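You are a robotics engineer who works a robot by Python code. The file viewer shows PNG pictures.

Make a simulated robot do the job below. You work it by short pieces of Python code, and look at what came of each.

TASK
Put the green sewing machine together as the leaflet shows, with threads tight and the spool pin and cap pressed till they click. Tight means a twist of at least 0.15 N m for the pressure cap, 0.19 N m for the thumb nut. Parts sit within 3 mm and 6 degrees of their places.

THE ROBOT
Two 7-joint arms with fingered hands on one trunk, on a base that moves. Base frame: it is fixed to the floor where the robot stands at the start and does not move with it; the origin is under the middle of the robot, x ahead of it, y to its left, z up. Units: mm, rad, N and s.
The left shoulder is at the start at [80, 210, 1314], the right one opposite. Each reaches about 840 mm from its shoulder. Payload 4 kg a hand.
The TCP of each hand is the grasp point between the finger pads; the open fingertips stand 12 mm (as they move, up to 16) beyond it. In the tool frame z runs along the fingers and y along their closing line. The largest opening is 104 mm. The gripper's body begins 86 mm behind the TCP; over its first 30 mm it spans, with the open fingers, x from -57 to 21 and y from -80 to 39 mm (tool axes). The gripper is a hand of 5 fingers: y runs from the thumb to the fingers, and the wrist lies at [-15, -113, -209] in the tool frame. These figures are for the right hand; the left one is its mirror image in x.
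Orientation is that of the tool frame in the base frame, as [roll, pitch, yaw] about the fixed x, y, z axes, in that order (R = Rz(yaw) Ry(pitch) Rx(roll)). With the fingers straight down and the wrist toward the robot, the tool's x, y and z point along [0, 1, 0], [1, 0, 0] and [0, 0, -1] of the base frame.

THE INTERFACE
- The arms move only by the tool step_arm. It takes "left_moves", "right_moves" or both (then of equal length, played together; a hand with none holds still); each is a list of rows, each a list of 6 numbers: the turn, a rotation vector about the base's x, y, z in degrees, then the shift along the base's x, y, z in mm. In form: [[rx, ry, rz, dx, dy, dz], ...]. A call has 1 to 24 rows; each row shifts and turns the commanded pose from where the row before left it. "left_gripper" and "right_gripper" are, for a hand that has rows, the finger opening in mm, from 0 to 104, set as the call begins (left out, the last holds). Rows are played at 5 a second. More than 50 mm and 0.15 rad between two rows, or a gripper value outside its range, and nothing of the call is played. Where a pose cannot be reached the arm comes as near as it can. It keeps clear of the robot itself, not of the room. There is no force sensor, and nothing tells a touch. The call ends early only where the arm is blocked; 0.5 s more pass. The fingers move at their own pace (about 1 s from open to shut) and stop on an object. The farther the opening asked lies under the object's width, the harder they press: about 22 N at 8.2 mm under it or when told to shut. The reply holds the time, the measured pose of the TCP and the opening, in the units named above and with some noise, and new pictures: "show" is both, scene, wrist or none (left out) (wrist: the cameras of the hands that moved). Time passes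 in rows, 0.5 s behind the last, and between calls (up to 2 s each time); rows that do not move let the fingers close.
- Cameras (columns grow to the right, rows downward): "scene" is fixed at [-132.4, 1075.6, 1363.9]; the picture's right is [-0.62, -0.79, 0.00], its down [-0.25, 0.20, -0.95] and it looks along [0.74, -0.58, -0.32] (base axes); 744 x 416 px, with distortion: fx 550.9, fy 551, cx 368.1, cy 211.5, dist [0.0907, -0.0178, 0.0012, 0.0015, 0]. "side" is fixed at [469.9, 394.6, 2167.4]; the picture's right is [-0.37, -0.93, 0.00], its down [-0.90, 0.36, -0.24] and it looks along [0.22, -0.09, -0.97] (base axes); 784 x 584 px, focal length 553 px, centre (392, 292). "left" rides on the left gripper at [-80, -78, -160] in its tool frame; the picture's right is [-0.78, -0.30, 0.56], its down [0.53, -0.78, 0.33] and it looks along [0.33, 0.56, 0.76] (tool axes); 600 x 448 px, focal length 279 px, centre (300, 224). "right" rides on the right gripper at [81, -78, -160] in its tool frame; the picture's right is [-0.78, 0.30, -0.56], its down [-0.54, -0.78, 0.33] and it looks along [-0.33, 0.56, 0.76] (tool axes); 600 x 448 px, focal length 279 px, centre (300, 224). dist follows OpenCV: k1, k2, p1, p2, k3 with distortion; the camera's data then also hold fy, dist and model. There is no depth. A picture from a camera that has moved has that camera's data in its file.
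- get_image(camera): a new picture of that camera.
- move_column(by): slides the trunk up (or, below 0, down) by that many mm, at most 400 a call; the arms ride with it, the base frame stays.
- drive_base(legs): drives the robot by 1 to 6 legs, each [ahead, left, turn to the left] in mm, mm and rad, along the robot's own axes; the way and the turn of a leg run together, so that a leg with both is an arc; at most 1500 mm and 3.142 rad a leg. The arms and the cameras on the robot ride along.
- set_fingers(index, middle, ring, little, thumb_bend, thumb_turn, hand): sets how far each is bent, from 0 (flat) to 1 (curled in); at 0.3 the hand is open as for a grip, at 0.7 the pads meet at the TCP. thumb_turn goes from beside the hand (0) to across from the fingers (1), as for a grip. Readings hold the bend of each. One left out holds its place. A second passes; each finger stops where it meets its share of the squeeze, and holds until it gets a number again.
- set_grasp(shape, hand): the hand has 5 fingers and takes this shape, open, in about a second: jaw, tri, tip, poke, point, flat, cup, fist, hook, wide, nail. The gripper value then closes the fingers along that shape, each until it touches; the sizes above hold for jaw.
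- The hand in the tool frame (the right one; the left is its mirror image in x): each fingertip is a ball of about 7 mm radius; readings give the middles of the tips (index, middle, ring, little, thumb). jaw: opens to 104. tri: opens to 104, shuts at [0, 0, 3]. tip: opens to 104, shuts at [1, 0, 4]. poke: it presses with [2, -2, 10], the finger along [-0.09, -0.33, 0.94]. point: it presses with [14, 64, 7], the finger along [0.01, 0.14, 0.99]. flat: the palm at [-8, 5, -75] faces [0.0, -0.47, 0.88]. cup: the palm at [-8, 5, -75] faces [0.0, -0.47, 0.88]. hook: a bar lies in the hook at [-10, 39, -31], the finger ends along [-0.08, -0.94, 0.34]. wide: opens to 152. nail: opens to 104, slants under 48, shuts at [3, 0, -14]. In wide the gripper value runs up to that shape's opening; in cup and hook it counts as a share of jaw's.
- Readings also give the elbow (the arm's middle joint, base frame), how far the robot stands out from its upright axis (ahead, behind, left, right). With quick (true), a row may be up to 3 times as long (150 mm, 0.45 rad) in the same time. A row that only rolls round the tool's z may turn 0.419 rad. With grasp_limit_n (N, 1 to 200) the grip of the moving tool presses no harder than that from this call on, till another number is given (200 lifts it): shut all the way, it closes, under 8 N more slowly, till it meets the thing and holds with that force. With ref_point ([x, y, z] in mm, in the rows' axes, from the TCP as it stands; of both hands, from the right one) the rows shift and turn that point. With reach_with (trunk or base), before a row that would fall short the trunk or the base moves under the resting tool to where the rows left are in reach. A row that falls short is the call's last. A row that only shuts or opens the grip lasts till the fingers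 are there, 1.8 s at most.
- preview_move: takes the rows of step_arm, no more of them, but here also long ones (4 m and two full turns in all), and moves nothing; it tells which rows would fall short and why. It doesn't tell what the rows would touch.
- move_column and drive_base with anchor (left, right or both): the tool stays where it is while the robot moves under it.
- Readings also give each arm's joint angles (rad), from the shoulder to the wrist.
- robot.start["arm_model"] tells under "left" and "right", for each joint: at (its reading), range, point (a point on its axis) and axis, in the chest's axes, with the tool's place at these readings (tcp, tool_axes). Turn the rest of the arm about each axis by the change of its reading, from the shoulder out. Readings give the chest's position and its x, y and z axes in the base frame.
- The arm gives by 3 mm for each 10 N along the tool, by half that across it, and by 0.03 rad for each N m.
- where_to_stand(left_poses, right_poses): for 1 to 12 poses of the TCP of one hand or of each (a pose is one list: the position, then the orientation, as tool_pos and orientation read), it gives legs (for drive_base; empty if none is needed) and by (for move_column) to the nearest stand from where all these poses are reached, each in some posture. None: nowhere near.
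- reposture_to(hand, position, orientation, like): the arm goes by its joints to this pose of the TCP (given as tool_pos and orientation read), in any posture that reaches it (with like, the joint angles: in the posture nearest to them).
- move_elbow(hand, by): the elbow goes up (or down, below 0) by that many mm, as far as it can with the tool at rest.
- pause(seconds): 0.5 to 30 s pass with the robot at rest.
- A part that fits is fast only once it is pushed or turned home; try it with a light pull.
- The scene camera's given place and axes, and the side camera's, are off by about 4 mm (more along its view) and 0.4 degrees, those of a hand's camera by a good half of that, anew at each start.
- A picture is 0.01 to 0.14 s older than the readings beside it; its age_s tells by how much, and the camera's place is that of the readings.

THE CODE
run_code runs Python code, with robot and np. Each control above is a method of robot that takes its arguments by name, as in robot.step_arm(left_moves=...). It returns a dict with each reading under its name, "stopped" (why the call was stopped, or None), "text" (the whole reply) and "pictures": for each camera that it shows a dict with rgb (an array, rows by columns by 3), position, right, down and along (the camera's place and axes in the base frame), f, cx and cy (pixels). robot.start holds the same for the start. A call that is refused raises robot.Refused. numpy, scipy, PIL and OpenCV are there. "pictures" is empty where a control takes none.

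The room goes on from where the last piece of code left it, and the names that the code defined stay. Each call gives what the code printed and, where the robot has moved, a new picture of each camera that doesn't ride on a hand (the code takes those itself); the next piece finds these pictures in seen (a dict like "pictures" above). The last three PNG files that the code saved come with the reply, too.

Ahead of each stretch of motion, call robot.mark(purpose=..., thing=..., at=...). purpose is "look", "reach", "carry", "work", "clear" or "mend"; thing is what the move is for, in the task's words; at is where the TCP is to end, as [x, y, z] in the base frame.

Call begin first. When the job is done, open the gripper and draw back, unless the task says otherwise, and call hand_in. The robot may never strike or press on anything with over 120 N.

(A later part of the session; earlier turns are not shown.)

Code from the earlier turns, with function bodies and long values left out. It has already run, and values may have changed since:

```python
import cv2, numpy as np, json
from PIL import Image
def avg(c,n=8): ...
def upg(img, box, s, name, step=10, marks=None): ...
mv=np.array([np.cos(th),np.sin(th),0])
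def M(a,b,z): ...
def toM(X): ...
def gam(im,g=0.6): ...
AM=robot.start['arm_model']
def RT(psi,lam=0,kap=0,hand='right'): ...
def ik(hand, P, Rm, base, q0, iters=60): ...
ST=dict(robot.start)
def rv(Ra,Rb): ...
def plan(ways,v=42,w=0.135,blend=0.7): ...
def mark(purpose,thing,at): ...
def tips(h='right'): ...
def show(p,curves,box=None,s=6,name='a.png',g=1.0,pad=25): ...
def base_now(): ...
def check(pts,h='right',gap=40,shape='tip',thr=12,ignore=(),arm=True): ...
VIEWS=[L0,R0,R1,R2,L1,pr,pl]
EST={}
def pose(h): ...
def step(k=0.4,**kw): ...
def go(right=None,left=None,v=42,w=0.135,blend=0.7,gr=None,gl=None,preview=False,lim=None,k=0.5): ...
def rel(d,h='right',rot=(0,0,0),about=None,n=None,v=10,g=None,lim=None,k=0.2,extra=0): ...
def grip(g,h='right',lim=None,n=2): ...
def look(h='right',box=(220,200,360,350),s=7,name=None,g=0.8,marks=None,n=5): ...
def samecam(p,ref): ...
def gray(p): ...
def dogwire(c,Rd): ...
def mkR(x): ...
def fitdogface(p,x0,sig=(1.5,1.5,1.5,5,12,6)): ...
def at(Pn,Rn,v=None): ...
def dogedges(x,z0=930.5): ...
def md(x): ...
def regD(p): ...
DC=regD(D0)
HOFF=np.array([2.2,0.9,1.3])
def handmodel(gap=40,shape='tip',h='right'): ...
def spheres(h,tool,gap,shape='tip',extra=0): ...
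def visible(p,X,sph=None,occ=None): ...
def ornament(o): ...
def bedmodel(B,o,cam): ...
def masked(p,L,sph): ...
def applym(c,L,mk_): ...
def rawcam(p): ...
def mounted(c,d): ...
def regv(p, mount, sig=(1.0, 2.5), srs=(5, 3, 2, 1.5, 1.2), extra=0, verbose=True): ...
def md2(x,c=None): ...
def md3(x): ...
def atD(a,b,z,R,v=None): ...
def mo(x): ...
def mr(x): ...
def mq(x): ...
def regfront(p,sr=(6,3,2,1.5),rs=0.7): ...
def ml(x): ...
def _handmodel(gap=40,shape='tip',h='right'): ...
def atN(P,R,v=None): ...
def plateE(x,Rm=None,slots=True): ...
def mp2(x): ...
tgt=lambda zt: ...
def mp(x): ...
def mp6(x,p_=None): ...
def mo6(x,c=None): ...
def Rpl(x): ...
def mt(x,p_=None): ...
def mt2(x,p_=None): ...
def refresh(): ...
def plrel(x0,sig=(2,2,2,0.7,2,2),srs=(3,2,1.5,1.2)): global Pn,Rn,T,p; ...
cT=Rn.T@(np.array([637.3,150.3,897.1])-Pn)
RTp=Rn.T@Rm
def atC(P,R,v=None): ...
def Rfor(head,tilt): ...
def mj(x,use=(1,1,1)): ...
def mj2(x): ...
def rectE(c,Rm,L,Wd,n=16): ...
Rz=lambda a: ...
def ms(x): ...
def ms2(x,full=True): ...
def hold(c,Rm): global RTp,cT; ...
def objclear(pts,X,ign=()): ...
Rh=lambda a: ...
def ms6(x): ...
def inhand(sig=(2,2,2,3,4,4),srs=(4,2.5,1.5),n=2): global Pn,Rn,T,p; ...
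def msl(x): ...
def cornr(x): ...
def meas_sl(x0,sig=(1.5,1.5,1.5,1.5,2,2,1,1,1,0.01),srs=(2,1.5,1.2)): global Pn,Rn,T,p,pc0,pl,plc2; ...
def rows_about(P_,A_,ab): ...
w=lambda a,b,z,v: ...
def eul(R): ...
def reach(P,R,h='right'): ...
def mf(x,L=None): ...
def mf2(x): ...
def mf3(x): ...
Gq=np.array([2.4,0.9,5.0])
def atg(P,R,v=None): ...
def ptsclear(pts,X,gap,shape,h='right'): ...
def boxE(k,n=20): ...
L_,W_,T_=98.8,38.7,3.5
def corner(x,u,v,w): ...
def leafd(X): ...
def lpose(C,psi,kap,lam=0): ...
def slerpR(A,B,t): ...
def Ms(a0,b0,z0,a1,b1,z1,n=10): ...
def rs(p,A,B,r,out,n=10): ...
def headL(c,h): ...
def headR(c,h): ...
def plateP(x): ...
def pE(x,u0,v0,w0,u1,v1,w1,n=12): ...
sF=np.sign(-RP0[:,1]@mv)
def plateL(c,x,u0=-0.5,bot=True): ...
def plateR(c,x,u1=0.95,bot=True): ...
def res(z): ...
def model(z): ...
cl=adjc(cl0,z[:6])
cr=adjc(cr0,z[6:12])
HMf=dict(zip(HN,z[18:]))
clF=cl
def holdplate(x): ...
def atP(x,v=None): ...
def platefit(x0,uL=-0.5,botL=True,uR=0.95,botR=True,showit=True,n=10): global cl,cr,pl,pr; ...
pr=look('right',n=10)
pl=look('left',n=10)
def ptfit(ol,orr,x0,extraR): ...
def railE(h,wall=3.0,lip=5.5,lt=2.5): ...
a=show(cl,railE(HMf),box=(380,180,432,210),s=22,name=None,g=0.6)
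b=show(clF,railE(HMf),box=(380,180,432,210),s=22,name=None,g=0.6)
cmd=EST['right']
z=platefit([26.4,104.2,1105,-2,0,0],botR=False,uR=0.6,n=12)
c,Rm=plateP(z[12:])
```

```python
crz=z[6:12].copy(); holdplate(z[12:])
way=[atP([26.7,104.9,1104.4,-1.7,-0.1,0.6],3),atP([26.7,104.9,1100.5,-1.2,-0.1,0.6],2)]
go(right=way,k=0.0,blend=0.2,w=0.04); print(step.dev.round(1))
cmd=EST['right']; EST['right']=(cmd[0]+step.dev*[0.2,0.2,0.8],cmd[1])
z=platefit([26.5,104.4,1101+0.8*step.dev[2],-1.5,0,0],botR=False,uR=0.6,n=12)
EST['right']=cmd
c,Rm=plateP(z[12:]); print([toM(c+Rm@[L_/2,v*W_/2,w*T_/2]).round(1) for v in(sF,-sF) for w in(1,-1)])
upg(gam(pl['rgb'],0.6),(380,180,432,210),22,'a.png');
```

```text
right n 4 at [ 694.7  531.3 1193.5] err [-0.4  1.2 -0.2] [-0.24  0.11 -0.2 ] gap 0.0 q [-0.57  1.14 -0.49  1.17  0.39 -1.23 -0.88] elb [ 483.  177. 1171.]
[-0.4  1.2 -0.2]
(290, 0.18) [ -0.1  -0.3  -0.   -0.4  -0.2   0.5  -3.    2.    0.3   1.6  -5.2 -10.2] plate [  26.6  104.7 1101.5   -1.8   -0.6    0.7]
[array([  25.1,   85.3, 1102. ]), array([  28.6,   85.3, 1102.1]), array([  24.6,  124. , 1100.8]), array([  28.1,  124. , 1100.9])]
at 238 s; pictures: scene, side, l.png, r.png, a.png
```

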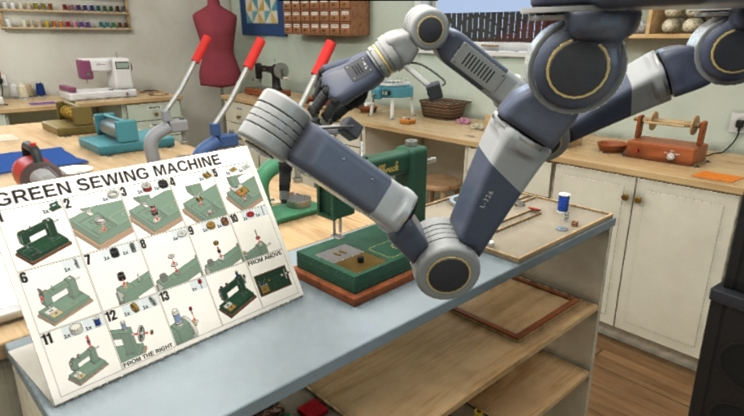

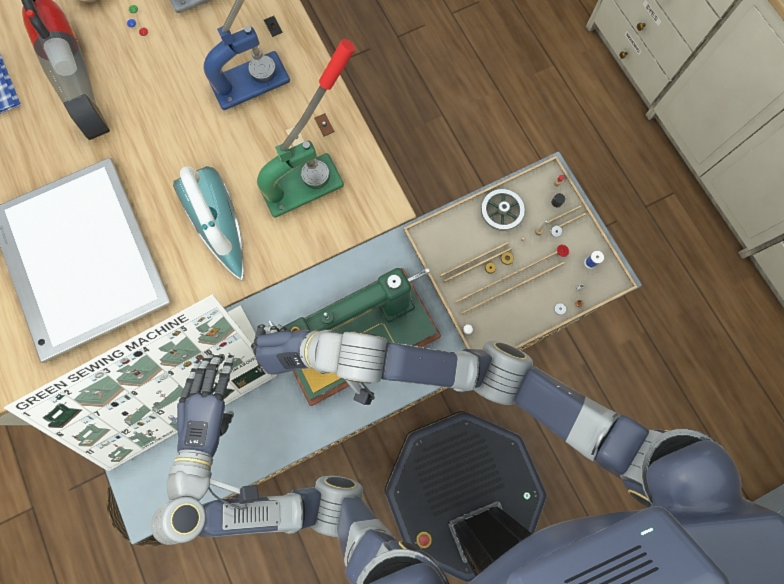

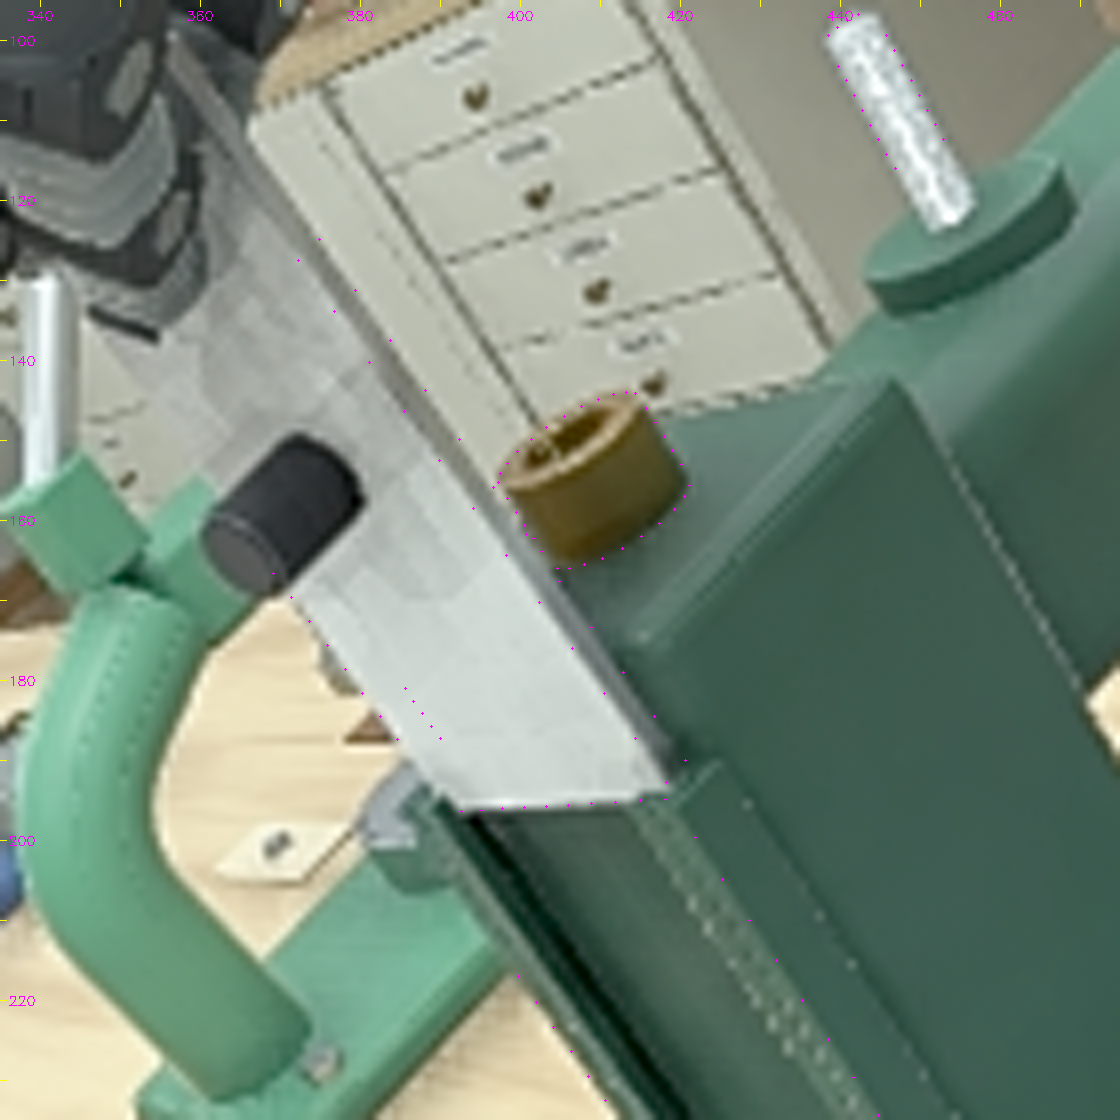

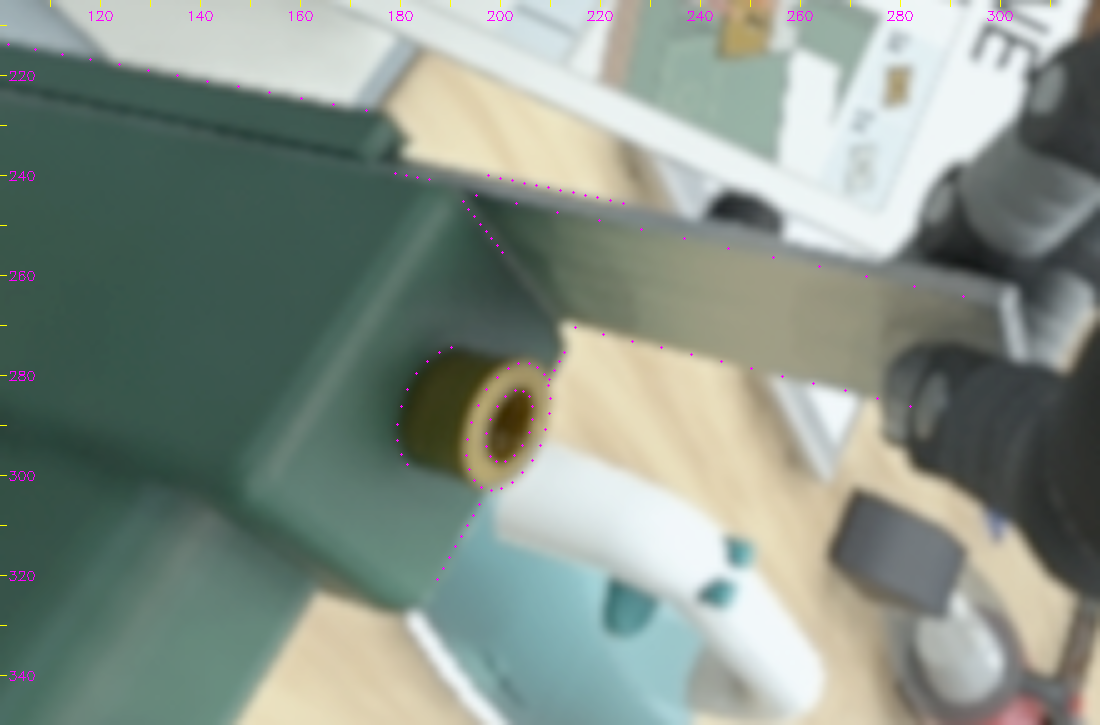

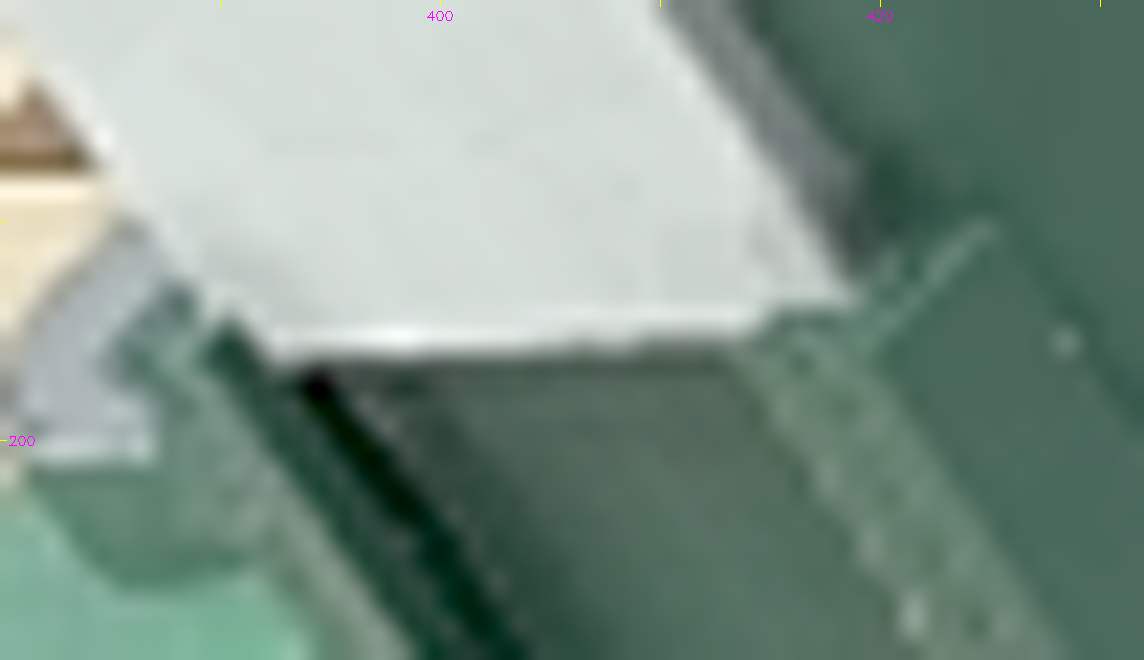

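```python
crz=z[6:12].copy(); holdplate(z[12:]); print('tips in plate',((tips()+HOFF-cT)@RTp).round(1)[[0,1,4]])
cam_off=cr['position']-pr['position']; print(cam_off.round(1), toM(pose('right')[0]))
for zz_ in (1056,1052,1048,1044):
    e=atP([26.5,104.6,zz_,0,0,0]); 
    for gap in (0,12): check([e],gap=gap,shape='tri',thr=12,arm=False)
```

```text
tips in plate [[-32.4   3.2   4. ]
 [-45.7  -6.4   5.4]
 [-38.5   1.2  -7.9]]
[-0.6  0.5  0.1] [  27.188  105.109 1193.73 ]
clear 1 ikerr 0 {'thumb/bush': (np.float64(4.1), 0)} [-0.57  1.14 -0.49  1.17  0.39 -1.23 -0.88]
clear 1 ikerr 0 {'thumb/bush': (np.float64(1.1), 0)} [-0.57  1.14 -0.49  1.17  0.39 -1.23 -0.88]
clear 1 ikerr 0 {'index/head': (np.float64(12.0), 0), 'thumb/head': (np.float64(9.8), 0), 'thumb/bush': (np.float64(1.5), 0)} [-0.57  1.14 -0.49  1.17  0.39 -1.23 -0.88]
clear 1 ikerr 0 {'thumb/head': (np.float64(9.8), 0), 'thumb/bush': (np.float64(-2.7), 0)} [-0.57  1.14 -0.49  1.17  0.39 -1.23 -0.88]
clear 1 ikerr 0 {'index/head': (np.float64(8.4), 0), 'thumb/head': (np.float64(5.8), 0), 'thumb/bush': (np.float64(-1.1), 0)} [-0.57  1.14 -0.49  1.17  0.39 -1.23 -0.88]
clear 1 ikerr 0 {'thumb/head': (np.float64(5.8), 0), 'thumb/bush': (np.float64(-5.8), 0)} [-0.57  1.14 -0.49  1.17  0.39 -1.23 -0.88]
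clear 1 ikerr 0 {'index/head': (np.float64(5.2), 0), 'thumb/head': (np.float64(1.8), 0), 'thumb/bush': (np.float64(-3.1), 0)} [-0.57  1.14 -0.49  1.17  0.39 -1.23 -0.88]
clear 1 ikerr 0 {'index/head': (np.float64(9.7), 0), 'thumb/head': (np.float64(1.8), 0), 'thumb/bush': (np.float64(-7.5), 0)} [-0.57  1.14 -0.49  1.17  0.39 -1.23 -0.88]
at 238 s; pictures: none, as the robot has not moved
```

```python
way=[atP([26.5,104.6,1095,-0.5,-0.1,0.3],5),atP([26.5,104.6,1055,0,0,0.2],10)]
mark('work','face plate',way[-1][0])
go(right=way,k=0.0,blend=0.5); print(step.dev.round(1))
pl=look('left',box=(335,95,495,275),s=6,name='l.png',n=6)
pr=look('right',box=(150,200,380,370),s=5,name='r.png',n=6); print(tips())
```

```text
right n 7 at [ 691.4  529.5 1148.5] err [-1.   0.7  1.3] [0.06 0.19 0.27] gap 0.0 q [-0.56  1.   -0.52  1.22  0.34 -1.13 -0.87] elb [ 466.  162. 1140.]
[-1.   0.7  1.3]
[[  6.4   5.2   3.3]
 [-10.4   6.    3.2]
 [-24.8  -5.7 -64.6]
 [-37.8  -4.1 -71.3]
 [ -1.1  -7.2   1.2]]
at 240 s; pictures: scene, side, l.png, r.png
```

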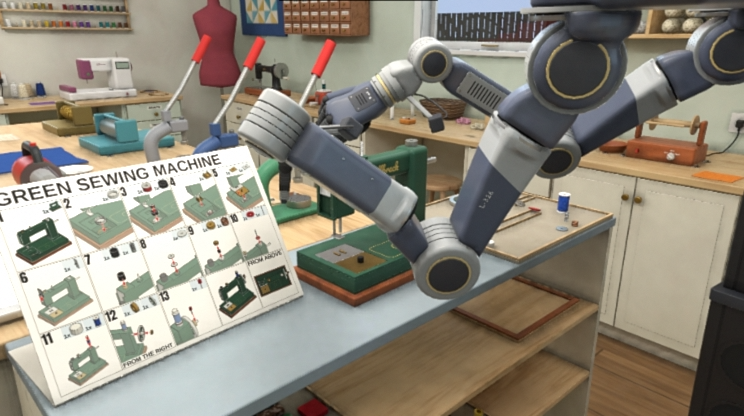

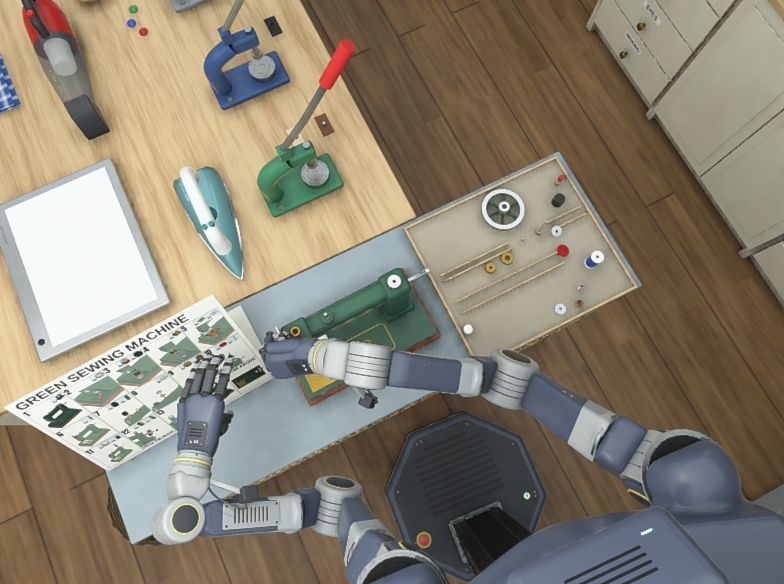

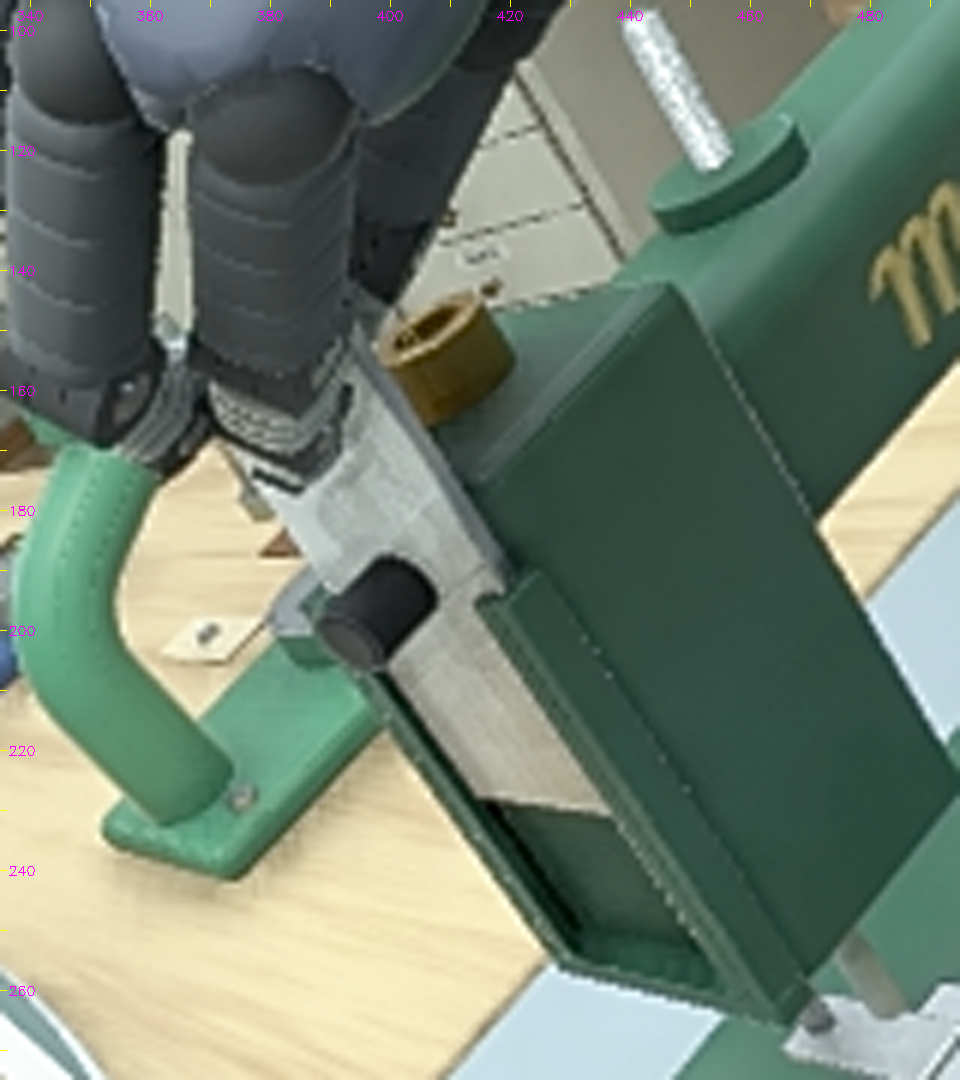

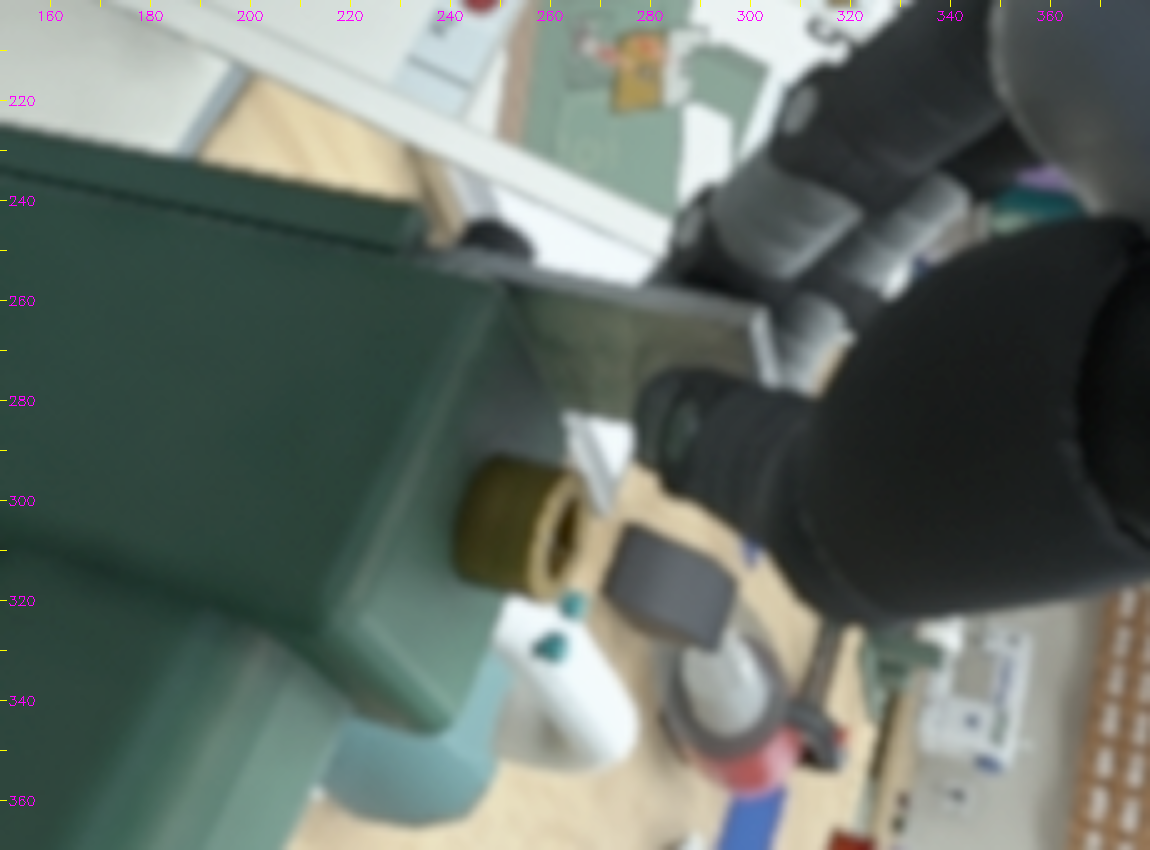

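```python
rel([0,0,-8.5],n=2,k=0)
mark('clear','face plate',pose('right')[0])
r=grip(8,n=2)
pl=look('left',box=(335,95,495,275),s=6,name='l.png',n=6)
pr=look('right',box=(150,200,380,370),s=5,name='r.png',n=6); print(tips())
```

```text
est [ 692.4  528.8 1138.7] dev [-0.1  0.2  0.3] [-0.07  0.37  0.26] gap 0.0
gap 9.6 tips [5.3, 10.4, 4.0] [-0.8, -9.8, 2.5] dev [0.2 0.2 0.8]
[[  5.3  10.4   4. ]
 [ -8.6   8.8   3.2]
 [-24.8  -5.7 -64.6]
 [-37.8  -4.1 -71.3]
 [ -0.8  -9.8   2.5]]
at 242 s; pictures: scene, side, l.png, r.png
```

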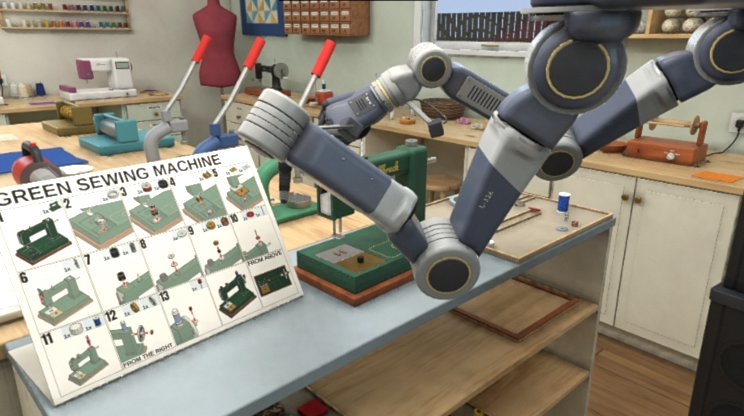

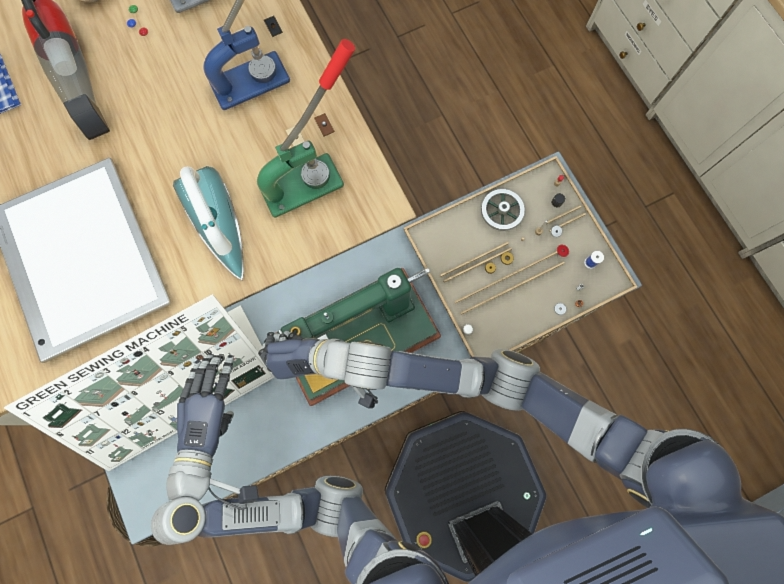

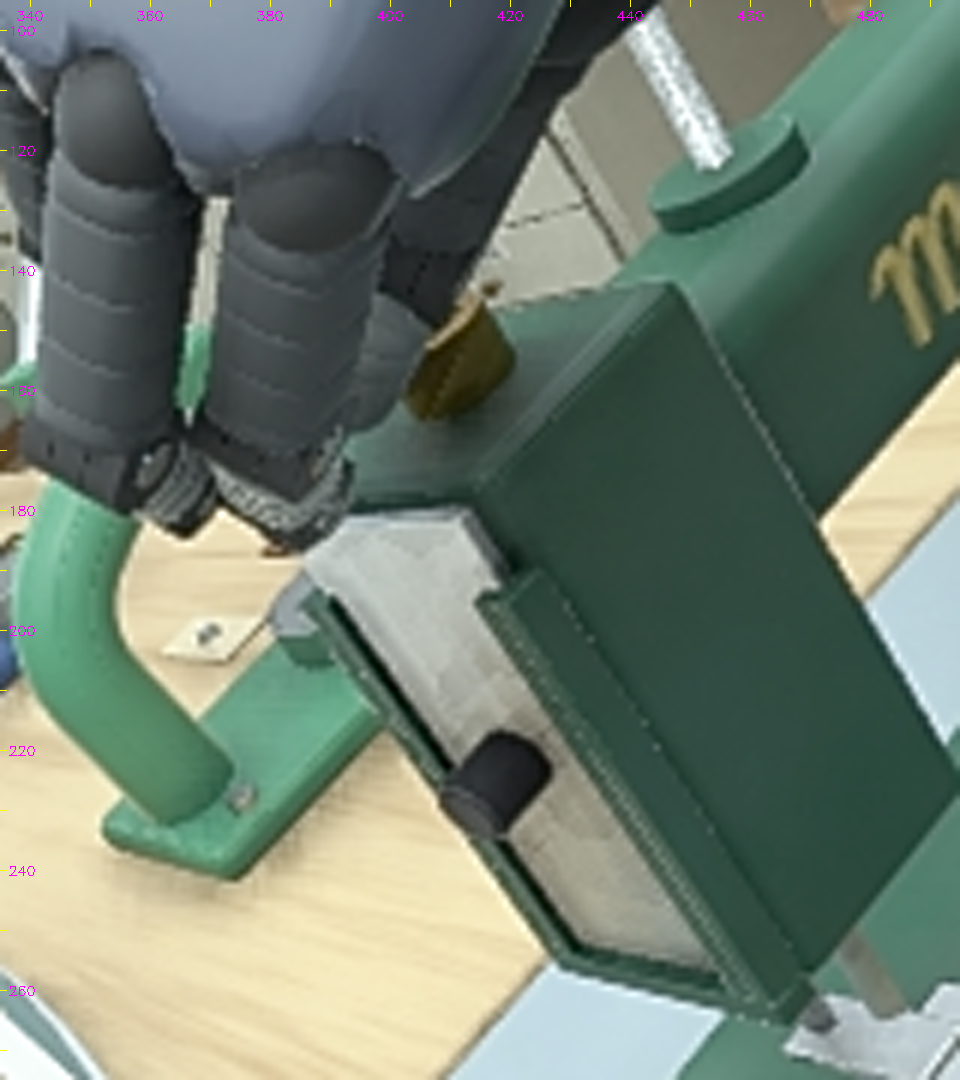

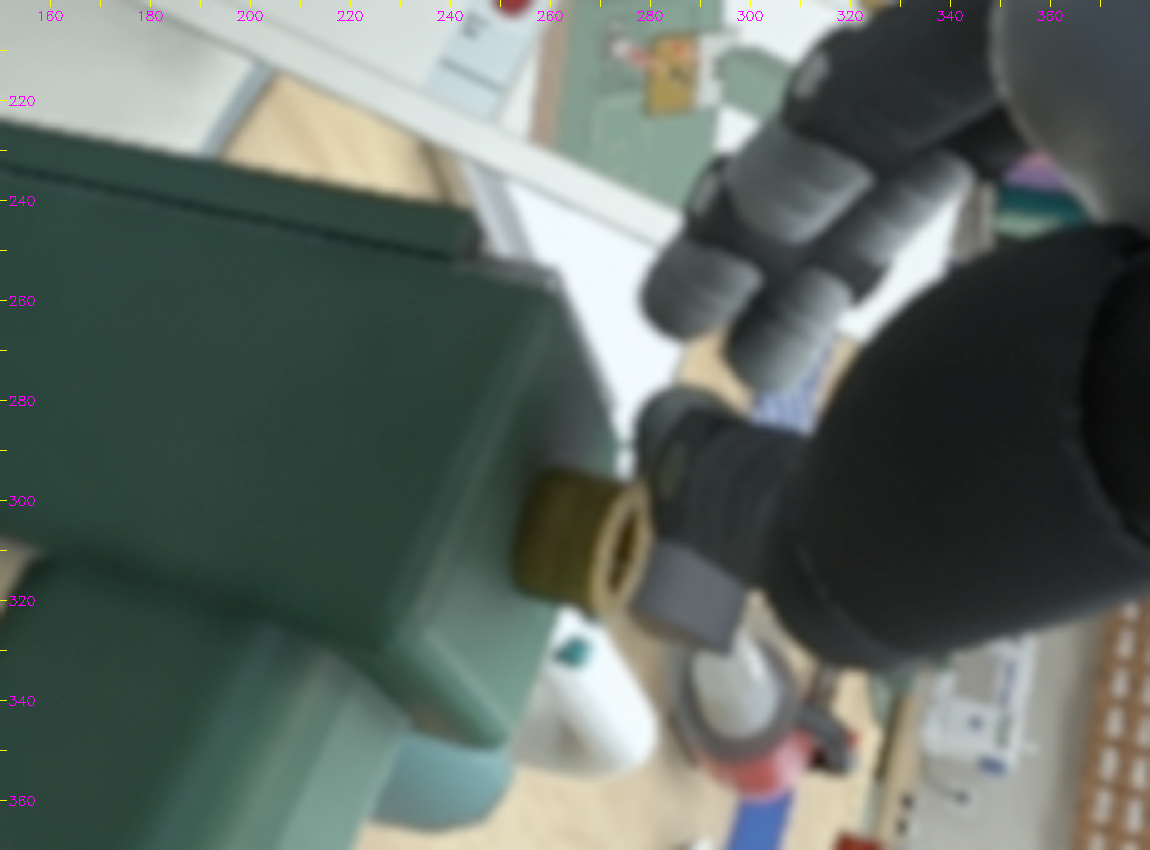

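```python
SP=np.array([604.2,-129.6,907.5])
Rs=RT(25,0,0)
Pn,Rn=pose('right'); Pp=Pn+Rn@Gq
way=[atg(Pp+[0,0,35]-12*mv,Rn,25),atg(M(150,-10,1190),slerpR(Rn,Rs,0.35)),atg([590,60,1080],slerpR(Rn,Rs,0.85)),atg(SP+[0,0,45],Rs)]
pts=go(right=way,preview=True); check(pts['right'][1:],gap=26,shape='tri',thr=20)
check([atg(SP+[0,0,-6.5],Rs)],gap=26,shape='tri',thr=20)
for psi in (30,60,90): print(psi,reach(*atg(M(53,104.4,1175),RT(psi))),reach(*atg(M(53,104.4,1140),RT(psi))))
ps=avg('scene',8); upg(gam(ps['rgb'],1.2),(20,230,200,390),7,'s.png');
print([ (i,v['hand']) for i,v in enumerate(VIEWS)][-5:], len(VIEWS))
```

```text
21 every row is in reach
right 
clear 20 ikerr 0.0 {'thumb/bush': (np.float64(19.4), 0)} [ 0.52  0.35  0.3   1.66  0.51 -1.74 -1.09]
clear 1 ikerr 0.0 {'index/table': (np.float64(12.2), 0), 'index/pspring': (np.float64(7.0), 0), 'thumb/table': (np.float64(11.7), 0), 'thumb/pspring': (np.float64(6.0), 0), 'thumb/tspring': (np.float64(14.4), 0), 'others/table': (np.float64(12.2), 0), 'others/spool': (np.float64(-1.9), 0), 'others/pspring': (np.float64(9.9), 0)} [ 0.74  0.27  0.03  1.56  0.59 -1.56 -1.12]
30 legs: [[0.0, 75.0, 0.0]] by: 0.0 legs: [[0.0, 75.0, 0.0]] by: 0.0
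60 legs: [[0.0, 0.0, 0.262]] by: 0.0 legs: [[0.0, 0.0, 0.262]] by: 0.0
90 legs: [[0.0, 75.0, 0.0], [0.0, 0.0, 0.262]] by: 0.0 legs: [[0.0, 75.0, 0.0], [0.0, 0.0, 0.262]] by: 0.0
Traceback (most recent call last):
  File "code209", line 9, in <module>
    print([ (i,v['hand']) for i,v in enumerate(VIEWS)][-5:], len(VIEWS))
               ~^^^^^^^^
KeyError: 'hand'
at 242 s; pictures: scene, side, s.png
```

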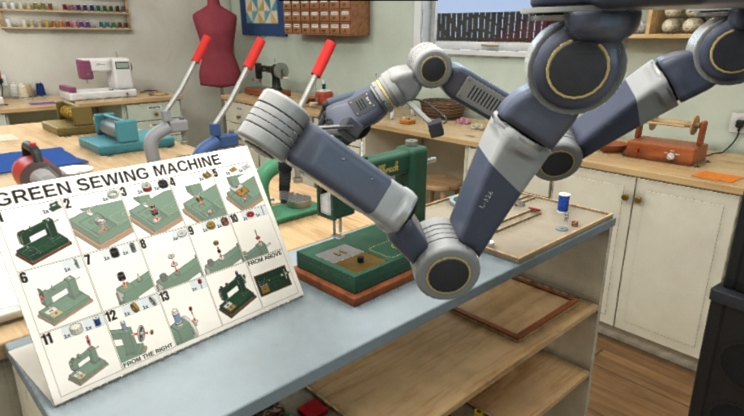

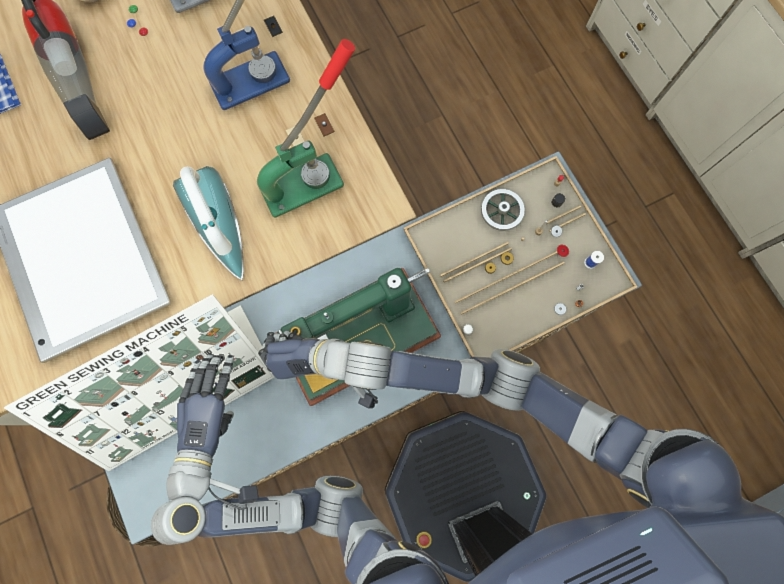

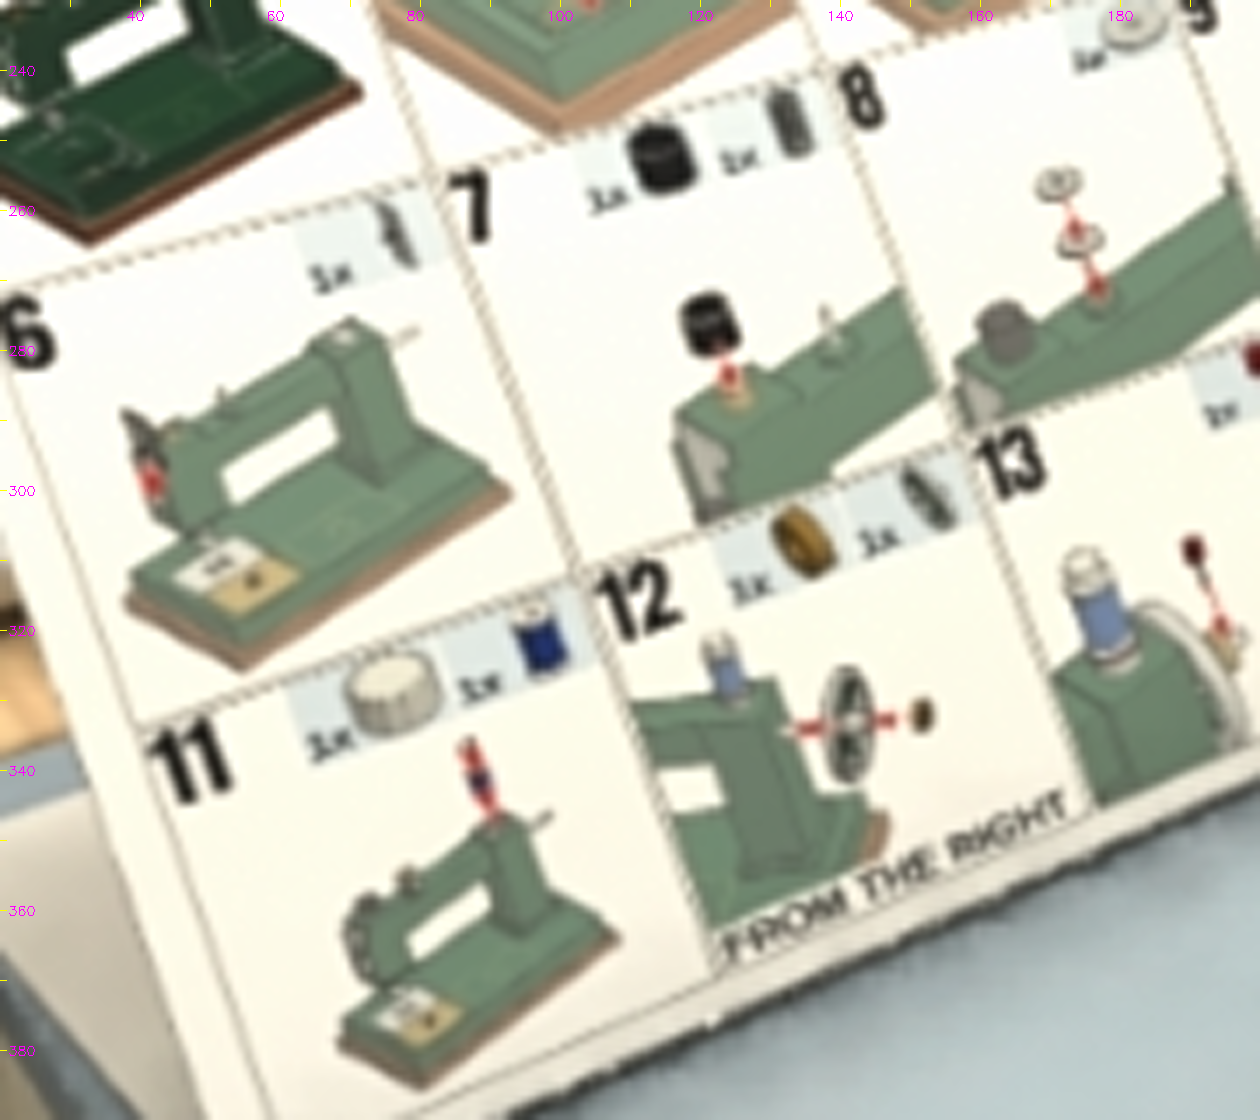

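```python
for psi in (-60,-30,0,25,45,60,75,90):
    print(psi,end=' '); check([atg(SP+[0,0,-6.5],RT(psi))],gap=24,shape='tri',thr=11,ignore=('pspring',))
print(np.round(AM['right']['range'],2))
def ikmulti(P,R,base,h='right',seeds=None):
    best=None
    for s in seeds or [ST[h+'_joint angles'],[0.3,0.8,0,1.4,0.5,-1.5,-1.0],[0,1.2,-0.8,1.4,0.3,-1.5,-0.5],[0.6,1.3,-1.2,1.5,0,-1.5,-0.5],[0.7,0.3,0.2,1.6,0.6,-1.6,-1.1]]:
        q,e,el=ik(h,P,R,base,s,120)
        if best is None or e<best[1]-1e-4: best=(q,e,el)
    return best
b=list(base_now())
for dz in (0,80,150):
    bb=b[:3]+[b[3]+dz]
    print(dz,[(psi,round(ikmulti(*atg(M(53,104.4,1155),RT(psi)),bb)[1],3)) for psi in range(-45,181,15)])
```

```text
-60 clear 1 ikerr 0.0 {'index/spool': (np.float64(9.7), 0), 'thumb/tspring': (np.float64(8.8), 0)} [ 0.27  0.08  0.04  1.77 -0.44 -1.36  0.74]
-30 clear 1 ikerr 0.0 {'thumb/tspring': (np.float64(3.5), 0), 'others/spool': (np.float64(9.8), 0)} [ 0.29  0.03  0.23  1.81 -0.02 -1.2   0.02]
0 clear 1 ikerr 0.0 {'thumb/tspring': (np.float64(7.0), 0), 'others/spool': (np.float64(-1.8), 0)} [ 0.57  0.13  0.14  1.72  0.39 -1.34 -0.69]
25 clear 1 ikerr 0.0 {'others/spool': (np.float64(-1.9), 0)} [ 0.74  0.27  0.03  1.56  0.59 -1.56 -1.12]
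45 clear 1 ikerr 0.0 {'others/spool': (np.float64(9.9), 0)} [ 0.69  0.4   0.12  1.39  0.61 -1.75 -1.45]
60 clear 1 ikerr 0.0 {} [ 0.74  0.49  0.01  1.26  0.65 -1.85 -1.64]
75 clear 1 ikerr 0.0 {} [ 0.7   0.58  0.03  1.13  0.6  -1.96 -1.86]
90 clear 1 ikerr 0.0 {} [ 0.86  0.68 -0.36  1.01  0.81 -1.96 -1.98]
[[-1.87  1.87]
 [-1.15  2.16]
 [-2.57  2.57]
 [ 0.03  2.57]
 [-2.86  2.86]
 [-2.01  2.01]
 [-3.    3.  ]]
0 [(-45, np.float64(0.095)), (-30, np.float64(0.017)), (-15, np.float64(0.0)), (0, np.float64(0.0)), (15, np.float64(0.0)), (30, np.float64(0.0)), (45, np.float64(0.0)), (60, np.float64(0.0)), (75, np.float64(0.0)), (90, np.float64(0.0)), (105, np.float64(0.016)), (120, np.float64(0.095)), (135, np.float64(0.173)), (150, np.float64(0.246)), (165, np.float64(0.312)), (180, np.float64(0.365))]
80 [(-45, np.float64(0.091)), (-30, np.float64(0.012)), (-15, np.float64(0.0)), (0, np.float64(0.0)), (15, np.float64(0.0)), (30, np.float64(0.0)), (45, np.float64(0.0)), (60, np.float64(0.0)), (75, np.float64(0.0)), (90, np.float64(0.0)), (105, np.float64(0.011)), (120, np.float64(0.09)), (135, np.float64(0.167)), (150, np.float64(0.24)), (165, np.float64(0.304)), (180, np.float64(0.356))]
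150 [(-45, np.float64(0.108)), (-30, np.float64(0.031)), (-15, np.float64(0.0)), (0, np.float64(0.0)), (15, np.float64(0.0)), (30, np.float64(0.0)), (45, np.float64(0.0)), (60, np.float64(0.0)), (75, np.float64(0.0)), (90, np.float64(0.0)), (105, np.float64(0.03)), (120, np.float64(0.108)), (135, np.float64(0.184)), (150, np.float64(0.255)), (165, np.float64(0.318)), (180, np.float64(0.368))]
at 242 s; pictures: none, as the robot has not moved
```

```python
for dz in (0,120):
  bb=b[:3]+[b[3]+dz]
  for nm,X in(('bush',M(53,104.4,1150)),('stud',M(118,104.5,1135))):
    q=[0.3,0.8,0,1.4,0.5,-1.5,-1.0]
    for psi in (30,60,90,60,30,0,-20):
        q,e,el=ik('right',*atg(X,RT(psi)),bb,q,150); print(dz,nm,psi,round(e,3),np.round(q,2),el.round())
print(robot.where_to_stand(right_poses=[[*map(float,atg(M(53,104.4,1150),RT(p))[0]),*eul(RT(p))] for p in(0,30,60,90)])['text'][:400])
```

```text
0 bush 30 0.0 [-0.72  1.24 -0.25  0.88  0.02 -1.49  0.37] [ 466.  225. 1198.]
0 bush 60 0.0 [-0.64  1.26 -0.19  0.82  0.35 -1.43 -0.22] [ 481.  210. 1205.]
0 bush 90 0.0 [-0.61  1.44 -0.13  0.44  0.63 -1.45 -0.85] [ 498.  212. 1255.]
0 bush 60 0.0 [-0.63  1.26 -0.22  0.82  0.38 -1.43 -0.2 ] [ 484.  207. 1206.]
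0 bush 30 0.0 [-0.71  1.24 -0.29  0.88  0.05 -1.49  0.39] [ 470.  221. 1200.]
0 bush 0 0.0 [-0.82  1.34 -0.32  0.67 -0.2  -1.61  0.92] [ 455.  251. 1228.]
0 bush -20 0.0 [-0.92  1.5  -0.32  0.32 -0.3  -1.64  1.28] [ 441.  278. 1276.]
0 stud 30 0.0 [-0.6   1.09 -0.23  1.14  0.05 -1.58  0.28] [ 470.  186. 1158.]
0 stud 60 0.0 [-0.52  1.12 -0.19  1.05  0.4  -1.53 -0.27] [ 486.  171. 1168.]
0 stud 90 0.0 [-0.48  1.27 -0.16  0.73  0.69 -1.59 -0.85] [ 507.  172. 1208.]
0 stud 60 0.0 [-0.5   1.13 -0.22  1.05  0.42 -1.53 -0.26] [ 488.  168. 1168.]
0 stud 30 0.0 [-0.58  1.09 -0.27  1.14  0.08 -1.58  0.3 ] [ 474.  182. 1160.]
0 stud 0 0.0 [-0.7   1.15 -0.3   1.01 -0.21 -1.71  0.81] [ 464.  211. 1176.]
0 stud -20 0.0 [-0.78  1.25 -0.29  0.79 -0.34 -1.8   1.14] [ 458.  237. 1203.]
120 bush 30 0.0 [-0.72  1.02 -0.26  0.86 -0.02 -1.26  0.41] [ 443.  202. 1261.]
120 bush 60 0.0 [-0.63  1.05 -0.23  0.8   0.36 -1.2  -0.25] [ 461.  188. 1268.]
120 bush 90 0.0 [-0.6   1.24 -0.19  0.41  0.69 -1.25 -0.95] [ 487.  199. 1320.]
120 bush 60 0.0 [-0.61  1.05 -0.27  0.8   0.39 -1.2  -0.24] [ 464.  185. 1269.]
120 bush 30 0.0 [-0.7   1.02 -0.31  0.86  0.01 -1.26  0.43] [ 448.  199. 1262.]
120 bush 0 0.0 [-0.83  1.13 -0.31  0.66 -0.26 -1.41  1.02] [ 438.  235. 1290.]
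120 bush -20 0.0 [-0.93  1.31 -0.29  0.28 -0.35 -1.46  1.4 ] [ 431.  270. 1340.]
120 stud 30 0.0 [-0.6   0.86 -0.25  1.1   0.01 -1.32  0.31] [ 436.  161. 1224.]
120 stud 60 0.0 [-0.49  0.91 -0.24  1.01  0.41 -1.28 -0.33] [ 456.  147. 1235.]
120 stud 90 0.0 [-0.46  1.08 -0.23  0.69  0.74 -1.37 -0.96] [ 487.  154. 1276.]
120 stud 60 0.0 [-0.48  0.91 -0.28  1.01  0.43 -1.28 -0.31] [ 459.  143. 1236.]
120 stud 30 0.0 [-0.57  0.86 -0.3   1.1   0.04 -1.32  0.33] [ 440.  156. 1225.]
120 stud 0 0.0 [-0.71  0.93 -0.29  0.97 -0.27 -1.48  0.9 ] [ 434.  189. 1241.]
120 stud -20 0.0 [-0.79  1.05 -0.26  0.75 -0.39 -1.6   1.25] [ 435.  219. 1268.]
legs: [[0.0, 75.0, 0.0], [0.0, 0.0, 0.262]]
by: 0.0
at 242 s; pictures: scene, side
```

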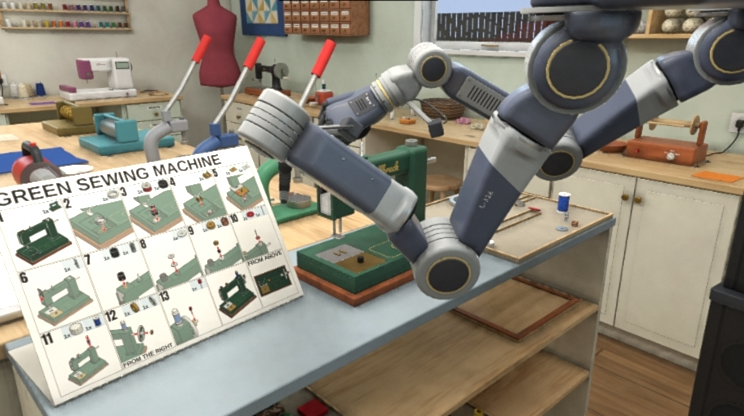

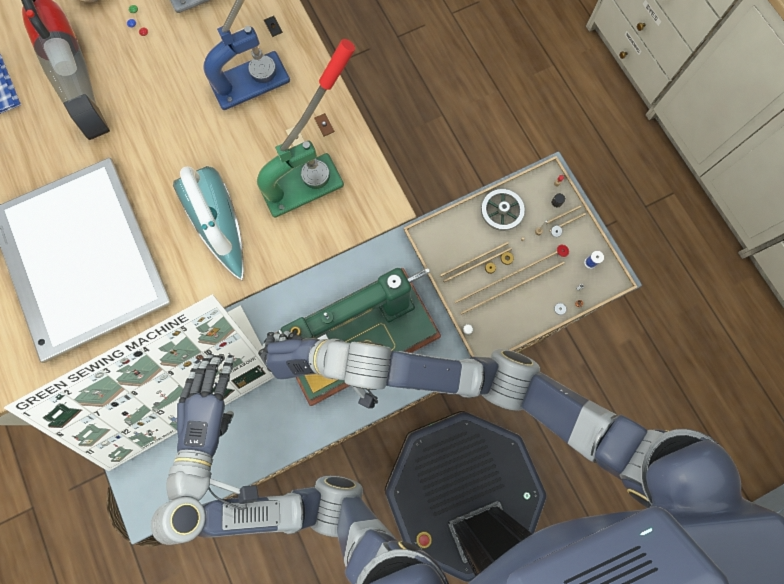

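```python
def prev(ways,h='right'):
    P_,R_=pose(h); rows=[]
    for w in ways:
        rows.append([*map(float,np.degrees(rv(R_,w[1]))),*map(float,w[0]-P_)]); P_,R_=w[0],w[1]
    r=robot.preview_move(**{h+'_moves':rows}); print(r['text'].split('fingertips at')[0][:900])
B=lambda z:M(53,104.4,z)
prev([atg(B(1190),RT(80,20)),atg(B(1175),RT(60)),atg(B(1140),RT(60)),atg(B(1140),RT(75)),atg(B(1140),RT(90)),atg(B(1140),RT(60)),atg(B(1140),RT(30)),atg(B(1140),RT(15)),atg(B(1140),RT(0)),atg(B(1140),RT(-15))])
```

```text
every row is in reach
right
at 242 s; pictures: scene, side
```

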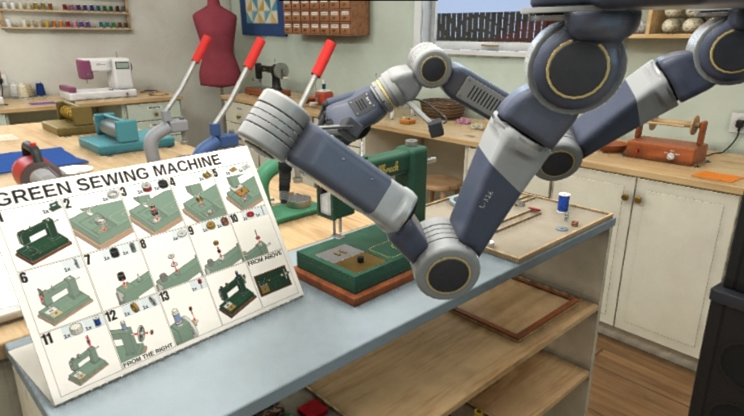

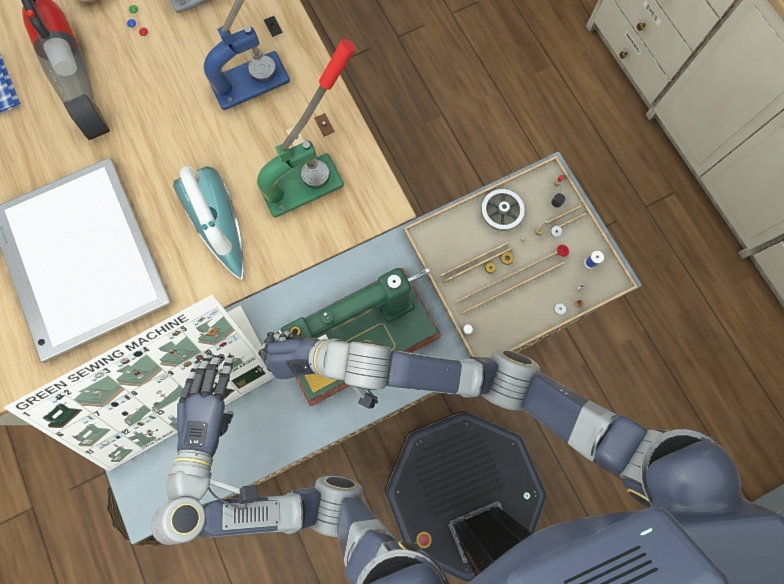

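```python
Rs=RT(50,0,0)
way=[atg(Pp+[0,0,35]-10*mv,Rn,25),atg(M(150,-10,1190),slerpR(Rn,Rs,0.35)),atg([590,60,1080],slerpR(Rn,Rs,0.85)),atg(SP+[0,0,32],Rs)]
pts=plan({'right':way}); check(pts['right'][1:],gap=26,shape='tri',thr=15)
mark('reach','presser spring',atg(SP+[0,0,-6.5],Rs)[0])
go(right=way[:1],k=0,blend=0.3) if False else None
r=go(right=way,gr=None)
pr=look('right',box=(180,190,400,370),s=5,name='r.png',n=8,marks=[SP,SP*[1,1,0]+[0,0,885]])
pc=samecam(avg('side',6),DC); upg(gam(pc['rgb'],0.9),(530,240,650,340),8,'c.png'); print(tips())
```

```text
clear 20 ikerr 0.0 {} [ 0.82  0.47 -0.07  1.43  0.71 -1.85 -1.4 ]
right n 21 at [ 606.8 -132.4  944.2] err [ 1.3 -0.6 -0.3] [-0.   -0.08  0.08] gap 7.0 q [ 0.81  0.47 -0.06  1.43  0.71 -1.86 -1.4 ] elb [ 335.  -46. 1037.]
[[  8.8  11.2   4.3]
 [ -7.6  10.9   3.1]
 [-24.9  -7.1 -54.9]
 [-36.4  -9.4 -61.3]
 [ -0.5 -11.8   3.4]]
at 247 s; pictures: scene, side, r.png, c.png
```

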